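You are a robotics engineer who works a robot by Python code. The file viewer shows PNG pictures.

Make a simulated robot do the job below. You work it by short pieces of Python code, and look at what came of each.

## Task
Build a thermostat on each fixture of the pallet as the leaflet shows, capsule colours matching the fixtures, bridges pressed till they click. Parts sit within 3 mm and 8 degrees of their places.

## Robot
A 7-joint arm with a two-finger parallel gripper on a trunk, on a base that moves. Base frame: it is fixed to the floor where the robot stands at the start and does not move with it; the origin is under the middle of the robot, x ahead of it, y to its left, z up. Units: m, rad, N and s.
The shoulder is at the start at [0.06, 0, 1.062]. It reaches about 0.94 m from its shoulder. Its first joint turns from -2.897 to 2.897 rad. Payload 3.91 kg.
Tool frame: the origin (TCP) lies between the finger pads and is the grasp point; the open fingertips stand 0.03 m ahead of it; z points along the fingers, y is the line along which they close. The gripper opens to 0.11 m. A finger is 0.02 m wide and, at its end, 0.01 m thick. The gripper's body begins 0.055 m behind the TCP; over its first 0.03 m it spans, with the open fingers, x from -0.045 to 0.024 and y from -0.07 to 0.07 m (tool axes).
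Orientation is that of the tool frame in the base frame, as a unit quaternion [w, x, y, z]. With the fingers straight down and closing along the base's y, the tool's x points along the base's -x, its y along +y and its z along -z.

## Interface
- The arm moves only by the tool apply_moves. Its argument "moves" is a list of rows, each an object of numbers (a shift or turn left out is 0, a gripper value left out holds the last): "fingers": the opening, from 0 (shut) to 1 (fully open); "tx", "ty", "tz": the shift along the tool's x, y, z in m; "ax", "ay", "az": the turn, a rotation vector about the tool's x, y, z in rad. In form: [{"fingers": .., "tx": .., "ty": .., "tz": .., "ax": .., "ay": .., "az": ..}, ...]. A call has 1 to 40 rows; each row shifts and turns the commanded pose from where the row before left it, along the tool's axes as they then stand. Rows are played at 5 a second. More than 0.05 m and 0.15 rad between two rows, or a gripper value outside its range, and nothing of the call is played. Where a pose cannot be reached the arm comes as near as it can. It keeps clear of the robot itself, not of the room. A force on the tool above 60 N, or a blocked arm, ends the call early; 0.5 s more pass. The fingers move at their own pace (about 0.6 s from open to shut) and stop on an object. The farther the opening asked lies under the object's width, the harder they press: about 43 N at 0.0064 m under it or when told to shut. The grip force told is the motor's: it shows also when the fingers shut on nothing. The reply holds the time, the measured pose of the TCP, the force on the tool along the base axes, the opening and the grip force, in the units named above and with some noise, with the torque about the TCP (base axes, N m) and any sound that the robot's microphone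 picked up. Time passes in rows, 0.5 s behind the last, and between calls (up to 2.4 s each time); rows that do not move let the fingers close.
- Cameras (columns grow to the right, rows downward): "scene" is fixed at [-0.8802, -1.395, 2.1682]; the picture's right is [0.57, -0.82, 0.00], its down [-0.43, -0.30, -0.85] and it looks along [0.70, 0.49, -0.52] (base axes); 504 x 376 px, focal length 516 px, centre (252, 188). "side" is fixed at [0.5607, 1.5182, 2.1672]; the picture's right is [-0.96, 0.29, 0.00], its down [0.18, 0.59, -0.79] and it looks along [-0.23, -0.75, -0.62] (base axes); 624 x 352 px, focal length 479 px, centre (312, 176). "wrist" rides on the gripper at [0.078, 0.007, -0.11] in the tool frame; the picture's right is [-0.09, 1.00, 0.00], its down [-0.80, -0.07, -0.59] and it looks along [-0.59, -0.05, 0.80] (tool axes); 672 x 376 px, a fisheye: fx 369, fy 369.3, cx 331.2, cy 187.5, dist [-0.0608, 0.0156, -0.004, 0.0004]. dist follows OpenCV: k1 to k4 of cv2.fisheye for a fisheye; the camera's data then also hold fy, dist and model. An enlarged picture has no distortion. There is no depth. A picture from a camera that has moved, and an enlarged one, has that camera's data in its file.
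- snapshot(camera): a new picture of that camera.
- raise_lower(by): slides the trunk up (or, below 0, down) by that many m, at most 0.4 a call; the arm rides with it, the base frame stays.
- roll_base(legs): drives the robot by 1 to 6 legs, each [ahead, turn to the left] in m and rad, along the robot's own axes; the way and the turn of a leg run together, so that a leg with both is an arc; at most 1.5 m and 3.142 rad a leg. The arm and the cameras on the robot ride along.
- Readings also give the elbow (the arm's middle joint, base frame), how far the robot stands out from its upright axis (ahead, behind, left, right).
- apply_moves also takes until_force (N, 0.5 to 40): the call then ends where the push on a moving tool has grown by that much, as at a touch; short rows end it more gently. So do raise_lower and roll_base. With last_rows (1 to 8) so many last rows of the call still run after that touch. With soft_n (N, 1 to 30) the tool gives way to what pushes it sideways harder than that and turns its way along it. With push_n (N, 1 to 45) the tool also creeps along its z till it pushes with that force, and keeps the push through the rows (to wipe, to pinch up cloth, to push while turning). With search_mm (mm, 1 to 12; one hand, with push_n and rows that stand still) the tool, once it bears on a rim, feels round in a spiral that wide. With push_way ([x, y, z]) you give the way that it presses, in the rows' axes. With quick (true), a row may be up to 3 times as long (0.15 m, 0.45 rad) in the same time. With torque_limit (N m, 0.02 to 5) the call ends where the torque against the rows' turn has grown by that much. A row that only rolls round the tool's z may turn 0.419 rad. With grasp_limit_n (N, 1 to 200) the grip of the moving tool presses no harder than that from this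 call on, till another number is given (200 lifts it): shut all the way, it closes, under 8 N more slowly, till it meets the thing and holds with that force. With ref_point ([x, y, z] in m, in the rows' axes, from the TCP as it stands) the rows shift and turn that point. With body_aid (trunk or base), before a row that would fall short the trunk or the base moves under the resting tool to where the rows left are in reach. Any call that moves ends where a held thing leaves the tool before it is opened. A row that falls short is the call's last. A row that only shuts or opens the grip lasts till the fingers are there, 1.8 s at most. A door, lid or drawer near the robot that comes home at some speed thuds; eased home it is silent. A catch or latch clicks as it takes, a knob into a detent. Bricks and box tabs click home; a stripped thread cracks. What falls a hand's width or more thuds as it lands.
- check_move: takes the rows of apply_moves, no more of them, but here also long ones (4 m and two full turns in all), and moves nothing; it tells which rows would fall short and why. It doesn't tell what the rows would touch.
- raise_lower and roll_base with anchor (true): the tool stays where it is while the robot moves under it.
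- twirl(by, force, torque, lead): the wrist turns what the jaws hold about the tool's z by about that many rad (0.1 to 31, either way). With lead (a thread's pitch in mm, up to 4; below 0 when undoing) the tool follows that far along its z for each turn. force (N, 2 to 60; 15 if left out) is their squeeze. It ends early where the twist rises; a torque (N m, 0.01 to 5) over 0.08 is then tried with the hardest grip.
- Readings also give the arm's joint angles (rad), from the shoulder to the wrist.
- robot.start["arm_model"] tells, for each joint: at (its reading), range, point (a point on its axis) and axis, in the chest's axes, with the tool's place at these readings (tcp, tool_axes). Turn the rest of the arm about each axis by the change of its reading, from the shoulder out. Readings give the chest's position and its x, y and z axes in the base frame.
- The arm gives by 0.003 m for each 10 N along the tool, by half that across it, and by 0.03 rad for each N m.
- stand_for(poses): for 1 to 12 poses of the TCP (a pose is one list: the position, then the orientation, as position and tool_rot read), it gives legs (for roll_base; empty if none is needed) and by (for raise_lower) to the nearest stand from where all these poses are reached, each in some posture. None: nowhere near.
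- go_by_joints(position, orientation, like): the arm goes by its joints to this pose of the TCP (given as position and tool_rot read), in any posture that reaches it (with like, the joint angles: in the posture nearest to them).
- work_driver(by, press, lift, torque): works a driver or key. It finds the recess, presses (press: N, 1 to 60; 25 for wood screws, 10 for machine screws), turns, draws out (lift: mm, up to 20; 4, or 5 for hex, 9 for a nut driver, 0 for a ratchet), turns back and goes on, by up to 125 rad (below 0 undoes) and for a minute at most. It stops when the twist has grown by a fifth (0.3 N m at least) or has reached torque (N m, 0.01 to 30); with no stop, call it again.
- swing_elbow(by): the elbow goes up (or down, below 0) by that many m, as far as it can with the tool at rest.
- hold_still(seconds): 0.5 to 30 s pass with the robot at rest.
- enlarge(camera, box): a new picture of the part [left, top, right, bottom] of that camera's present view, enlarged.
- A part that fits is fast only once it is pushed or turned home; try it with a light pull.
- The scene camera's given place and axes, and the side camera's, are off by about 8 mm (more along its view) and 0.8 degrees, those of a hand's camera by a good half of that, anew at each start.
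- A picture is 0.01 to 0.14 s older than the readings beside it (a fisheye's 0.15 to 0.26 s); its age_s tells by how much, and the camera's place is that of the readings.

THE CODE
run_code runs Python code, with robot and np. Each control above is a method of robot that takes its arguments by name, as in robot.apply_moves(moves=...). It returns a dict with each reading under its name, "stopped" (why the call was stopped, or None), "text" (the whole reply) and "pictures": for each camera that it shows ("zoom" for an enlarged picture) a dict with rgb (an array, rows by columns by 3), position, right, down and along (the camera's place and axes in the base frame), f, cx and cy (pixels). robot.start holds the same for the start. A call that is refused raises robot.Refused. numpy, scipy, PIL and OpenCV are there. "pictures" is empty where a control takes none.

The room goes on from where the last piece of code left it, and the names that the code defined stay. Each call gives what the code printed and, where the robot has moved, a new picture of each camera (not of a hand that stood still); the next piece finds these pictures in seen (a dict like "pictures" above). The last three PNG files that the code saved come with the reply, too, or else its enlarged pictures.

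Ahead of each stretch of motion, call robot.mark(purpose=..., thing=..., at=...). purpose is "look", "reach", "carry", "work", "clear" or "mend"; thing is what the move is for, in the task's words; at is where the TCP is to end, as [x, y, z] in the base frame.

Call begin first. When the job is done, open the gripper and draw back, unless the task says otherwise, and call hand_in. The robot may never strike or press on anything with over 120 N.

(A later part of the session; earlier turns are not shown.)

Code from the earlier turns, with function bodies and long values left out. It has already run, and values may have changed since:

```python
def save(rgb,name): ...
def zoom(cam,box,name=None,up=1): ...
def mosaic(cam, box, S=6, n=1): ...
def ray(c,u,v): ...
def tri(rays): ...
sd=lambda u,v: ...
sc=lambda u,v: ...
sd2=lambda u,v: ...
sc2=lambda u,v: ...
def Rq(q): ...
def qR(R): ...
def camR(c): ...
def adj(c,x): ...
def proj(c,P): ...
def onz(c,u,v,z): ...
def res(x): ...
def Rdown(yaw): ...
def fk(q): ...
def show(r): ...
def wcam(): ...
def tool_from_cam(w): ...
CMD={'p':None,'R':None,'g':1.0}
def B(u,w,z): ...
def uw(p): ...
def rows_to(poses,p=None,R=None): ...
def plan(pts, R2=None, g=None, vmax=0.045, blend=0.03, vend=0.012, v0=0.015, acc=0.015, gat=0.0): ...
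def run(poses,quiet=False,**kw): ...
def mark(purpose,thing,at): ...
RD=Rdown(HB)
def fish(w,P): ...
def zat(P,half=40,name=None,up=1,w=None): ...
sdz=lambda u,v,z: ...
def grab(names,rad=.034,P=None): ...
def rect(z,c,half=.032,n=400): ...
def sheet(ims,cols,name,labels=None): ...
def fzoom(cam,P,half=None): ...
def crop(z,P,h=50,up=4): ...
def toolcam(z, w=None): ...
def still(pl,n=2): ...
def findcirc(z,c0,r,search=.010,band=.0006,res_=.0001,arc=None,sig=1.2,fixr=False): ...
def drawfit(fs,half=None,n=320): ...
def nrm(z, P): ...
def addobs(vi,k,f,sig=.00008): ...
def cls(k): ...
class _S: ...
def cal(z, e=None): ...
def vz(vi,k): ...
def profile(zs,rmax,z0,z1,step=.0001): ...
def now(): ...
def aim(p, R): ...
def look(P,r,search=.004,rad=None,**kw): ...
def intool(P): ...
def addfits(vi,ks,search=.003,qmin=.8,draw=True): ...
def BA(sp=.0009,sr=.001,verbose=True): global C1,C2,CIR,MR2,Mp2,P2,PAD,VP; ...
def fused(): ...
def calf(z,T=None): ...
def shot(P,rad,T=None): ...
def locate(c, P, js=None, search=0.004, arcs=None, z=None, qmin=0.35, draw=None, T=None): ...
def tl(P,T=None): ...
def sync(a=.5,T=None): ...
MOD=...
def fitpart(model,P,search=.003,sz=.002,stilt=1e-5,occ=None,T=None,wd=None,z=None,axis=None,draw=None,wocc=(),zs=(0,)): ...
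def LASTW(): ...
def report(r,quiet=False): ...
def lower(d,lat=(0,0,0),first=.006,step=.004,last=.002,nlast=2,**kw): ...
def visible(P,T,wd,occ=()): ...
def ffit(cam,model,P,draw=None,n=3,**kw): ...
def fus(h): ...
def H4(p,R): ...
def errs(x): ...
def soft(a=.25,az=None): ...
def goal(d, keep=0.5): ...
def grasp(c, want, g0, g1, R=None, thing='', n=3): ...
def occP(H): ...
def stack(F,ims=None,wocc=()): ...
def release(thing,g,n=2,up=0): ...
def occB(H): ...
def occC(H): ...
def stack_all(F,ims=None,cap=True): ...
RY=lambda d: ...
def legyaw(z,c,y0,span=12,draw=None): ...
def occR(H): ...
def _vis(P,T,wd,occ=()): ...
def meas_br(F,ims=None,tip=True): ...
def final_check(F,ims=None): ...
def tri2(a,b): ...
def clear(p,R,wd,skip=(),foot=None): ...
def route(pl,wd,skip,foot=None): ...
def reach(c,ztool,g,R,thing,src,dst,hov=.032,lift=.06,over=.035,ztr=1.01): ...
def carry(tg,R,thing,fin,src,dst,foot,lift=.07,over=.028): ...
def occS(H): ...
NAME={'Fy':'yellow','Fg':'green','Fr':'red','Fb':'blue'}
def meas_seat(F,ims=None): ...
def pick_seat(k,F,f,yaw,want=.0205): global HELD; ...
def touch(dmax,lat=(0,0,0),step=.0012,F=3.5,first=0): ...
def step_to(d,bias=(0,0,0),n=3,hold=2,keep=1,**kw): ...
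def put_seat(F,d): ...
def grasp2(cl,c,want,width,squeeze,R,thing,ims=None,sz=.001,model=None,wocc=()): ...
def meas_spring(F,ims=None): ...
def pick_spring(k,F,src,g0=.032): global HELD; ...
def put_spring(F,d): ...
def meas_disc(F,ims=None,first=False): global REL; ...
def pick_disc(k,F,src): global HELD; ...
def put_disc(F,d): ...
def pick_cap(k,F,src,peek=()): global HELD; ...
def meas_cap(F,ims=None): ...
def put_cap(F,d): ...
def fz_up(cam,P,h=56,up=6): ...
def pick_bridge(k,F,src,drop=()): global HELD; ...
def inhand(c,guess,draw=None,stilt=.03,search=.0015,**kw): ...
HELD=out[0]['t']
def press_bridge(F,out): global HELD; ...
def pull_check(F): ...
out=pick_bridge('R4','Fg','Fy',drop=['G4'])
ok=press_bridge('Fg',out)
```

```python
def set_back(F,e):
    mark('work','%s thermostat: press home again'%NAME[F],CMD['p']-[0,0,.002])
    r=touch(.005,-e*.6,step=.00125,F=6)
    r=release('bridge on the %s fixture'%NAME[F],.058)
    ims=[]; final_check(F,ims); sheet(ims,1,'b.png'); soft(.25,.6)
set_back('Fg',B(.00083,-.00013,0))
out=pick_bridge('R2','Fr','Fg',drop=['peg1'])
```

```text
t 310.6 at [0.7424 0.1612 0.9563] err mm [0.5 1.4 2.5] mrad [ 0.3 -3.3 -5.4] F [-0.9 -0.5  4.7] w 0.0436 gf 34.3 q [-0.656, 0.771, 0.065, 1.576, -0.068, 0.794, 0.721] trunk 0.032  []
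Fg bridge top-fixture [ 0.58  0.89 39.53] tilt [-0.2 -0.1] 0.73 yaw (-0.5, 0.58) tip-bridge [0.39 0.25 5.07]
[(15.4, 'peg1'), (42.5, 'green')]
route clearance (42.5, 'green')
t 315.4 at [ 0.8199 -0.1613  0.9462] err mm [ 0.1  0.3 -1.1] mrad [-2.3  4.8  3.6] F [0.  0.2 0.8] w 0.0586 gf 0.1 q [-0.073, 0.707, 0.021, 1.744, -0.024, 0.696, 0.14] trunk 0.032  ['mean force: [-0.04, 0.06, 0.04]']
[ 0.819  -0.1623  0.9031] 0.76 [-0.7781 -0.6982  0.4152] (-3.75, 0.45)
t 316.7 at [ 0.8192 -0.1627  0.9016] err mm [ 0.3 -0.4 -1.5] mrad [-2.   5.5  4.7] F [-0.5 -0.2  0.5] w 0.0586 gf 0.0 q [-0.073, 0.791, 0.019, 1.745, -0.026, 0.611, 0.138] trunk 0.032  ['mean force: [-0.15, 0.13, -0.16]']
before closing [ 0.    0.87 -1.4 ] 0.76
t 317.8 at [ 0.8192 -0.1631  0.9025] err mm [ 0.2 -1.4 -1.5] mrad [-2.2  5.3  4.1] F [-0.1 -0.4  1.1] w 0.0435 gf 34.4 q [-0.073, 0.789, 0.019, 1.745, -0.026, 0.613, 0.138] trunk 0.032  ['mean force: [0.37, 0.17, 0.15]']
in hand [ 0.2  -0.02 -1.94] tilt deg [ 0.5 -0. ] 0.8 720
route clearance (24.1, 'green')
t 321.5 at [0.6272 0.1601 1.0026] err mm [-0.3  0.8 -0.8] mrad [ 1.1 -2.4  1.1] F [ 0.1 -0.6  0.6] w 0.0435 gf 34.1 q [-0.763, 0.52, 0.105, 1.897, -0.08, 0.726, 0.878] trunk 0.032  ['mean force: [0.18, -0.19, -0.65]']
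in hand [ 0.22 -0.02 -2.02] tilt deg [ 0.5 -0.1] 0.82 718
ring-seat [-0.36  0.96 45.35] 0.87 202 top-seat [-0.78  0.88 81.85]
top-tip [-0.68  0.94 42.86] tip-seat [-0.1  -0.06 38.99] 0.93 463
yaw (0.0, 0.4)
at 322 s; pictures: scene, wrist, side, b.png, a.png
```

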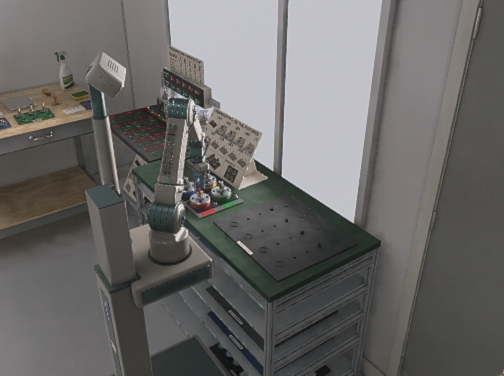

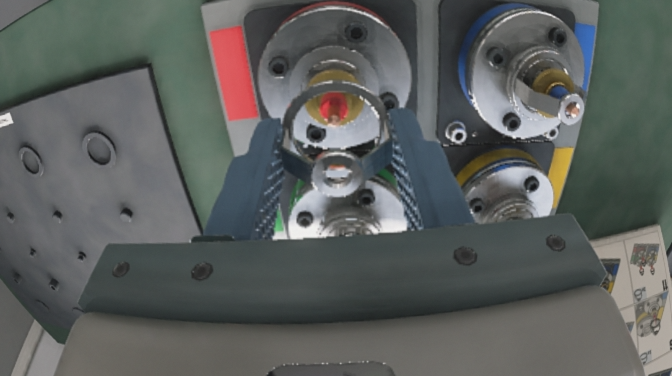

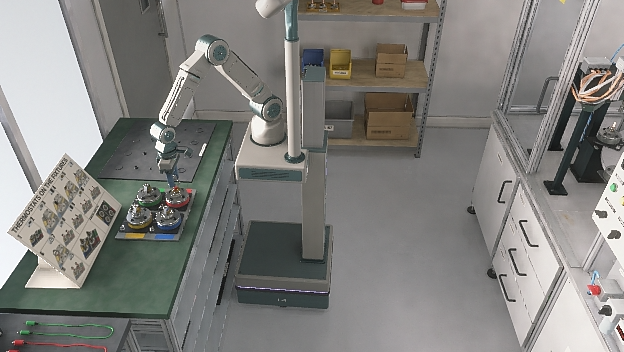

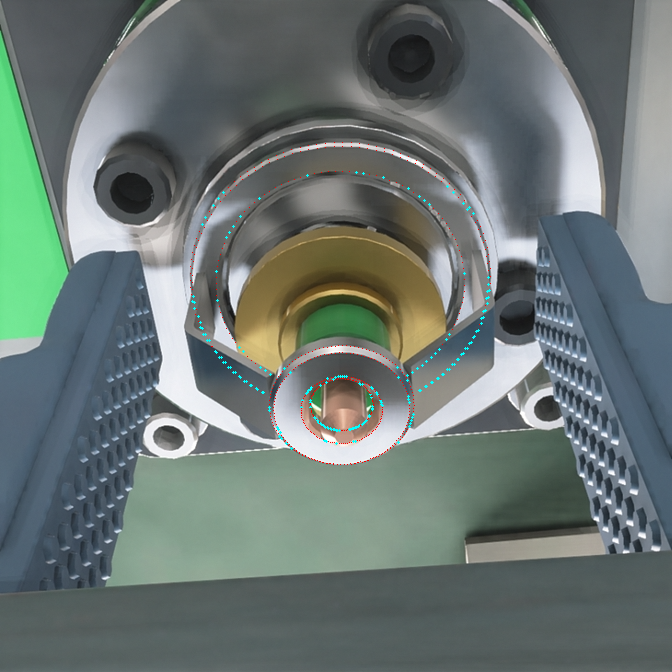

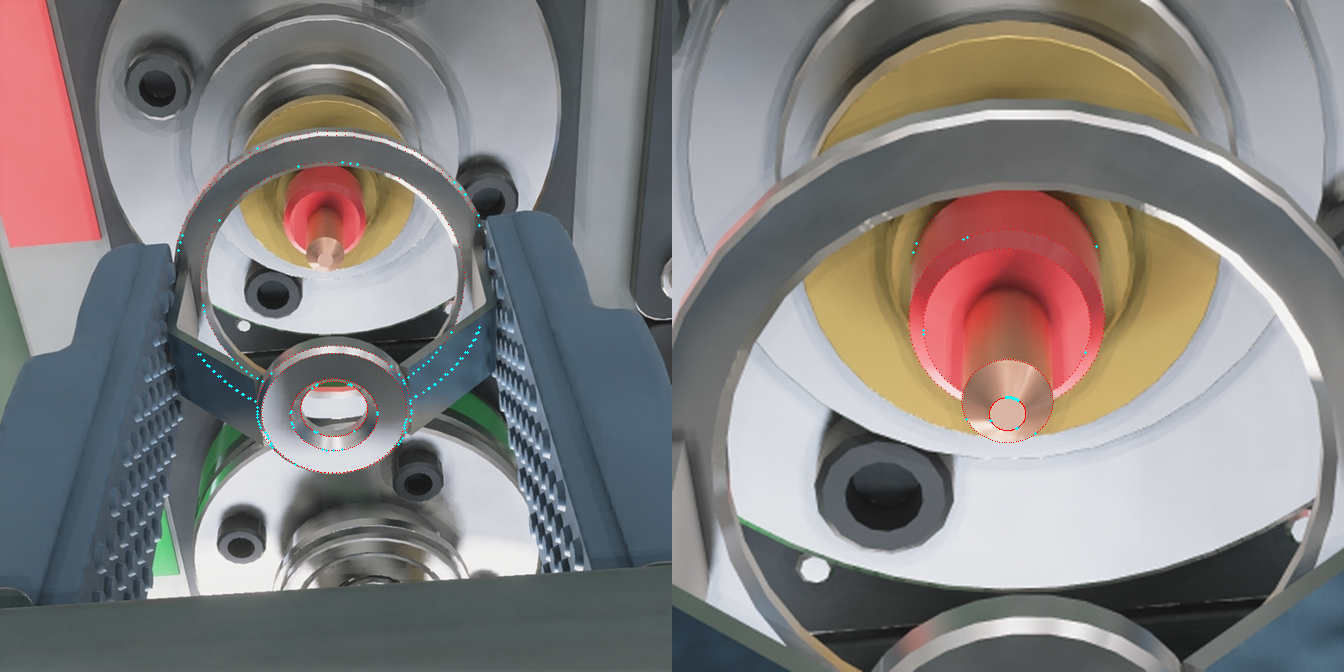

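```python
def pull_check(F):
    def disc_in_tool(g):
        T=fused(); f=fitpart(MOD['B'][2:],T[0]+T[1]@g,search=.002,sz=.0001,wocc=[(T[0]+T[1]@g,0,.0095,.0069)]); return tl(f['c']),f['q']
    g=HELD+[0,0,.0165]; a,qa=disc_in_tool(g); z0=fused()[0][2]
    mark('work','bridge on the %s fixture: light pull to check the click'%NAME[F],CMD['p']+[0,0,.003])
    p0=CMD['p'].copy(); R=CMD['R']
    r=run([(p0+[0,0,x],R,None) for x in(.0012,.0024,.0036,.0036,.0036)],until_force=6)
    b,qb=disc_in_tool(g); h=inhand('R',HELD); up=fused()[0][2]-z0
    f2=fitpart(MOD['F'][4:],P2[F],sz=.001,wocc=[(P2[F],0,.009,.026)]); e=h['c']-h['ax']*.02-f2['c']
    print('rose mm',round(up*1e3,1),'disc shift in the hand mm',np.round((b-a)*1e3,2),qa,qb,'bridge-fixture',np.round(uw(e)*1e3,2))
    assert up>.001 and np.linalg.norm(b-a)<.0003
    set_back(F,e)
ok=press_bridge('Fr',out); print('snap',ok)
if ok: pull_check('Fr')
```

```text
t 323.7 at [0.628  0.1593 0.9654] err mm [ 0.2  0.4 -2. ] mrad [ 0.3 -1.7 -1. ] F [ 0.7  0.6 -0.2] w 0.0435 gf 34.3 q [-0.768, 0.59, 0.094, 1.913, -0.089, 0.642, 0.883] trunk 0.032  ['mean force: [0.02, 0.08, -0.12]']
in hand [ 0.34 -0.01 -2.21] tilt deg [ 0.6 -0. ] 0.82 717
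ring-seat [ 0.4 -0.1  8. ] 0.84 75 top-seat [-0.04 -0.14 44.5 ]
t 326.5 at [0.6287 0.1598 0.9549] err mm [1.2 0.8 2.4] mrad [ 1.  -2.7 -1.1] F [0.5 0.2 1.7] w 0.0435 gf 34.8 q [-0.77, 0.609, 0.091, 1.913, -0.093, 0.62, 0.885] trunk 0.032 stopped in row 10: the force on the tool changed by as much as was asked; the commanded pose now lies on the row's line, as far along as the tool got ['heard: snap', "stopped in row 10: the force on the tool changed by as much as was asked; the commanded pose now lies on the row's line, as far along as the tool got"]
in hand [ 0.34  0.   -2.23] tilt deg [ 0.6 -0. ] 0.77 717
ring-seat [-0.32  0.03 -2.86] 0.81 88 top-seat [-0.82 -0.04 33.64]
snap True
t 327.6 at [0.6279 0.159  0.9565] err mm [ 0.4 -0.  -1. ] mrad [ 1.3 -1.9  0.3] F [-0.5 -0.5 -0.6] w 0.0435 gf 35.0 q [-0.77, 0.606, 0.093, 1.915, -0.091, 0.623, 0.885] trunk 0.032  ['mean force: [0.15, -0.1, -1.26]']
in hand [ 0.39  0.   -2.29] tilt deg [ 0.6 -0. ] 0.77 718
rose mm 1.6 disc shift in the hand mm [ 0.   -0.01  0.  ] 0.84 0.85 bridge-fixture [-0.08 -0.79 21.31]
t 328.7 at [0.6282 0.1589 0.9549] err mm [ 0.6 -0.6  2.4] mrad [ 1.5 -3.2  0.6] F [-0.4  0.3  6.2] w 0.0435 gf 34.1 q [-0.771, 0.609, 0.091, 1.915, -0.093, 0.618, 0.885] trunk 0.032  []
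Fr bridge top-fixture [-0.09 -0.65 39.64] tilt [-0.4  0. ] 0.75 yaw (0.0, 0.58) tip-bridge [-0.02 -0.15  5.02]
at 330 s; pictures: scene, wrist, side, a.png, b.png
```

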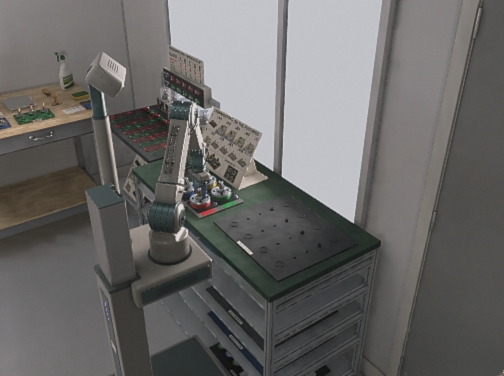

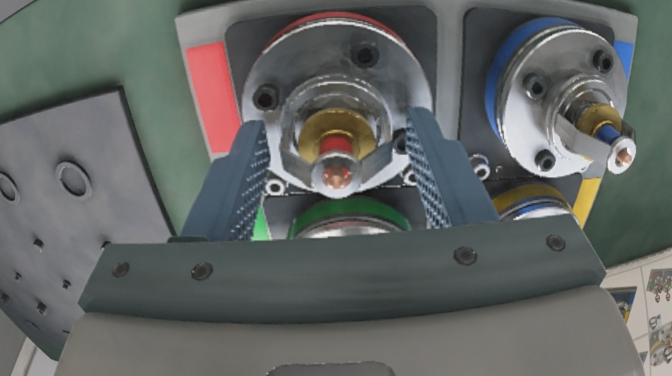

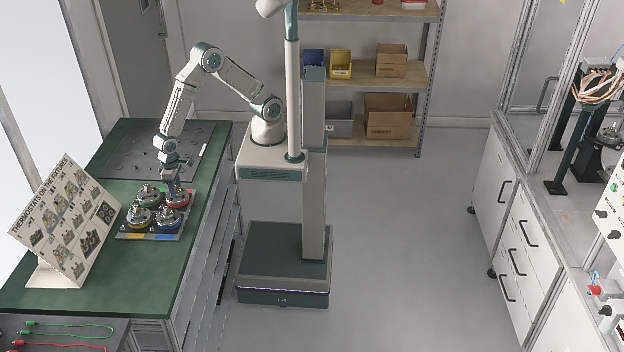

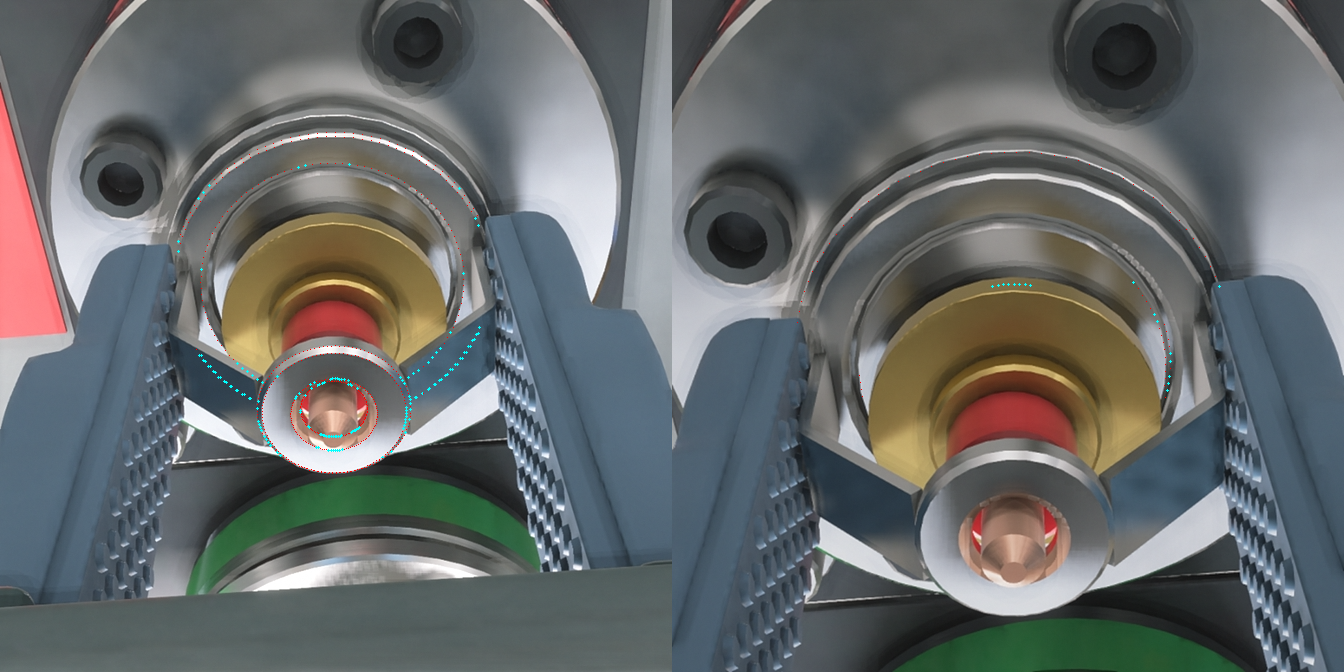

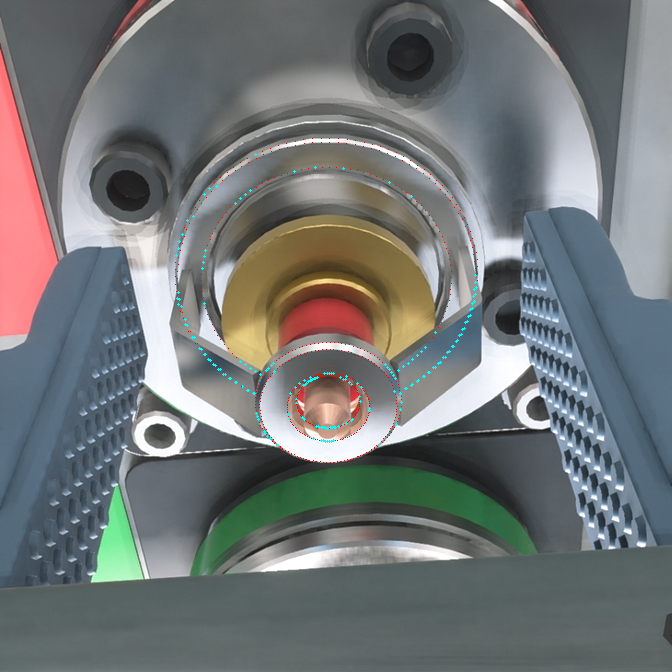

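```python
p=CMD['p']; tg=B(.64,.222,1.15); mark('clear','finished thermostats',tg)
r=run(still(plan([p+[0,0,.09],tg],RD,g=1.0,gat=.3,blend=.04),3))
ims=[]
for F in('Fb','Fr','Fy','Fg'):
    try: final_check(F,ims)
    except Exception as e: print(F,'fit failed',e)
sheet(ims,2,'a.png')
save(mosaic('side',[108,176,204,246],12,2),'b.png')
```

```text
t 332.0 at [0.6402 0.2234 1.1486] err mm [ 0.2  1.4 -1.4] mrad [-6.8  2.6 -0.1] F [ 0.5  0.5 -0.5] w 0.1096 gf 0.0 q [-0.82, 0.464, 0.126, 1.513, -0.063, 1.176, 0.922] trunk 0.032  ['mean force: [0.07, -0.25, 0.2]']
Fb bridge top-fixture [-0.65  0.03 40.69] tilt [-0.   0.2] 0.81 yaw (-0.25, 0.68) tip-bridge [-0.71 -0.43  5.11]
Fr bridge top-fixture [ 0.13 -0.49 39.89] tilt [-0.1  0. ] 0.8 yaw (0.5, 0.52) tip-bridge [-0.34 -0.26  5.07]
Fy bridge top-fixture [-0.17 -1.12 40.38] tilt [-0.4 -0.1] 0.7 yaw (-0.5, 0.56) tip-bridge [0.75 0.18 5.02]
Fg bridge top-fixture [ 0.33  1.21 40.1 ] tilt [-0.3  0.1] 0.72 yaw (0.0, 0.61) tip-bridge [0.36 0.09 5.12]
at 332 s; pictures: scene, wrist, side, a.png, b.png
```

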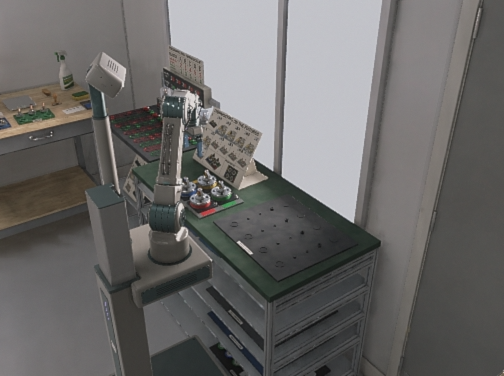

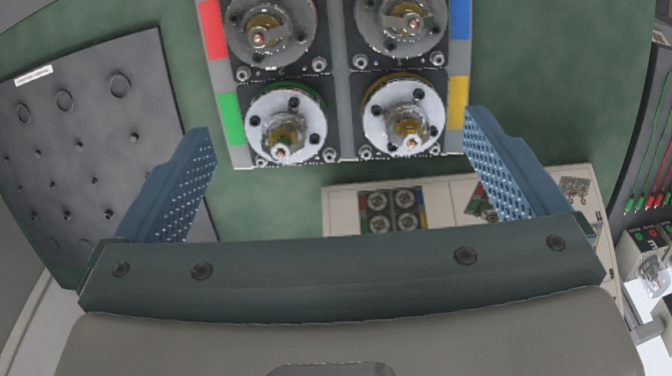

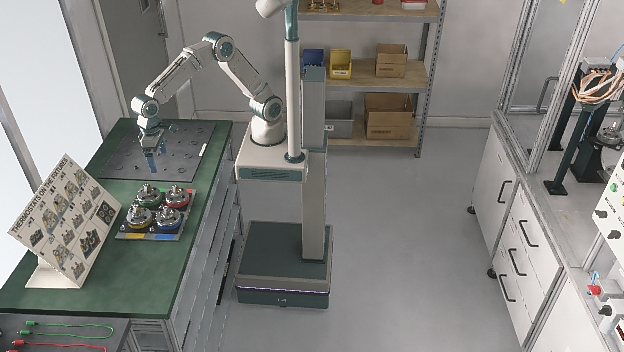

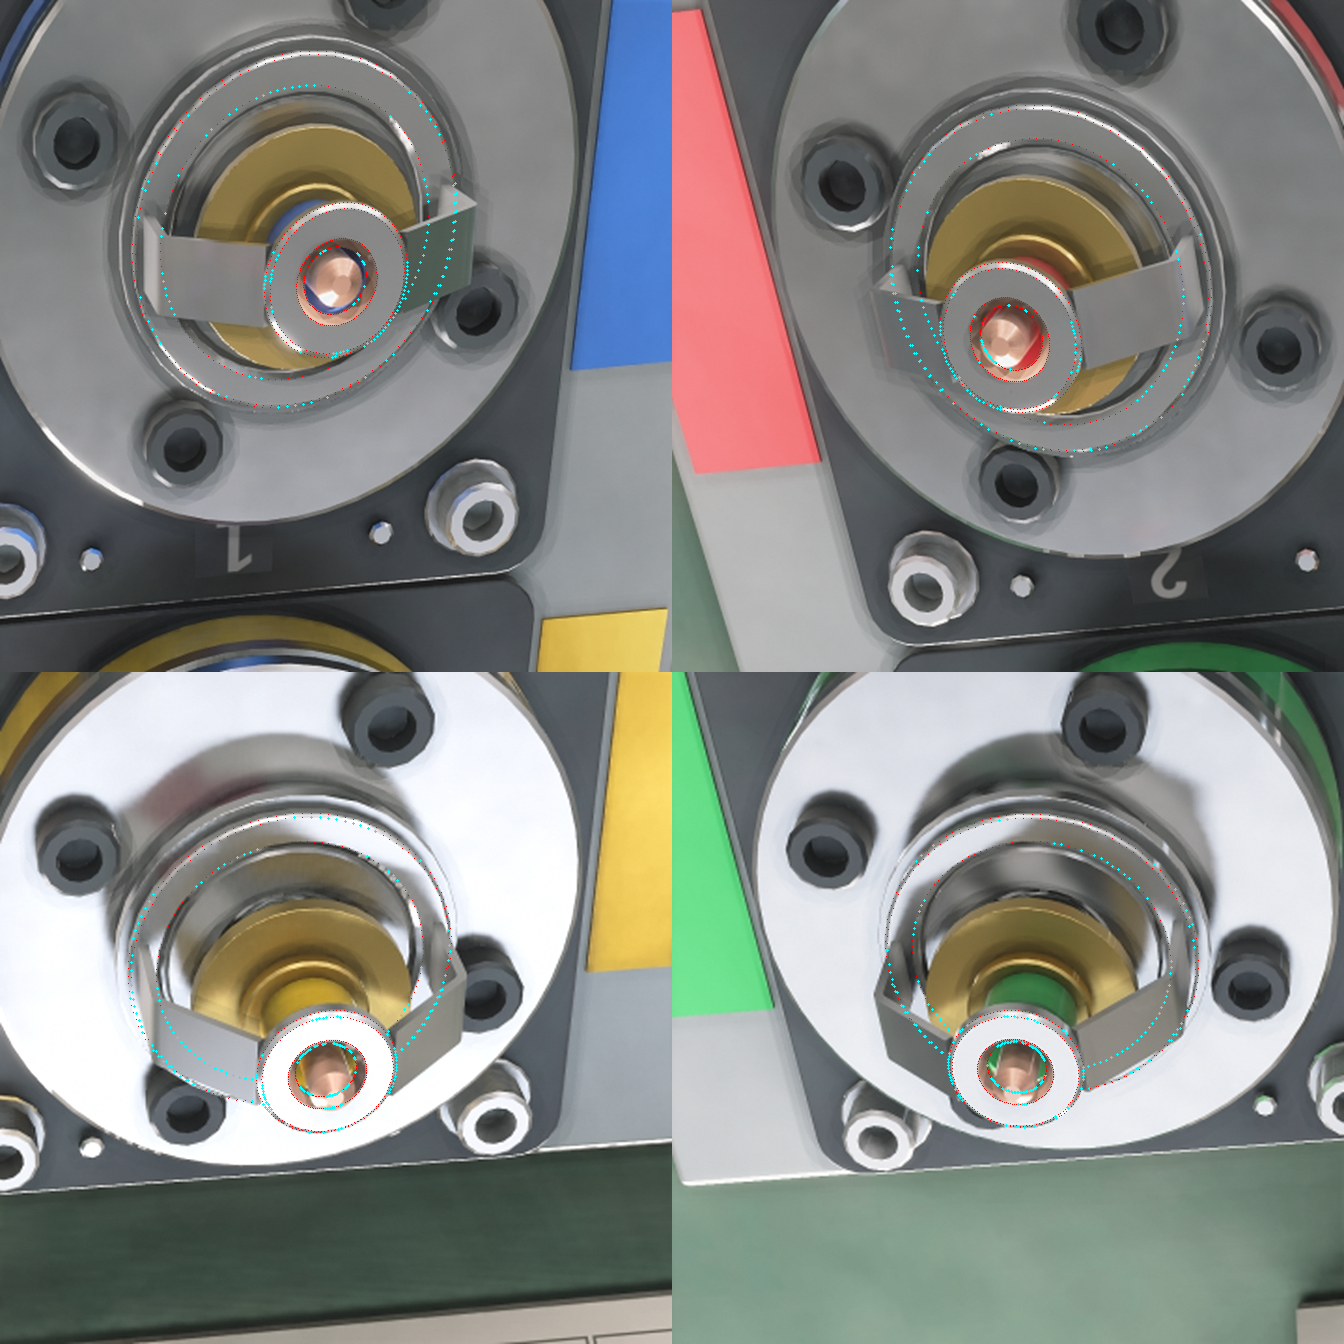

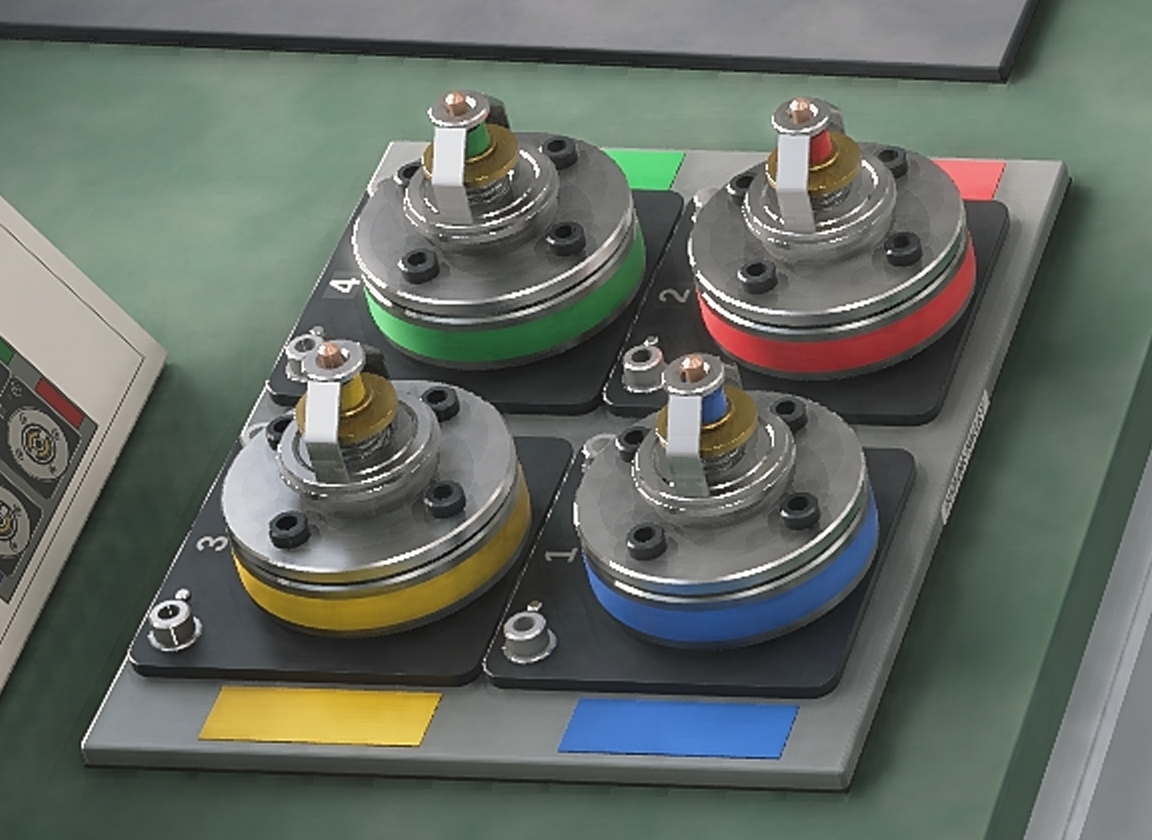

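Request:
hand_in()

```text
Handed in.
```

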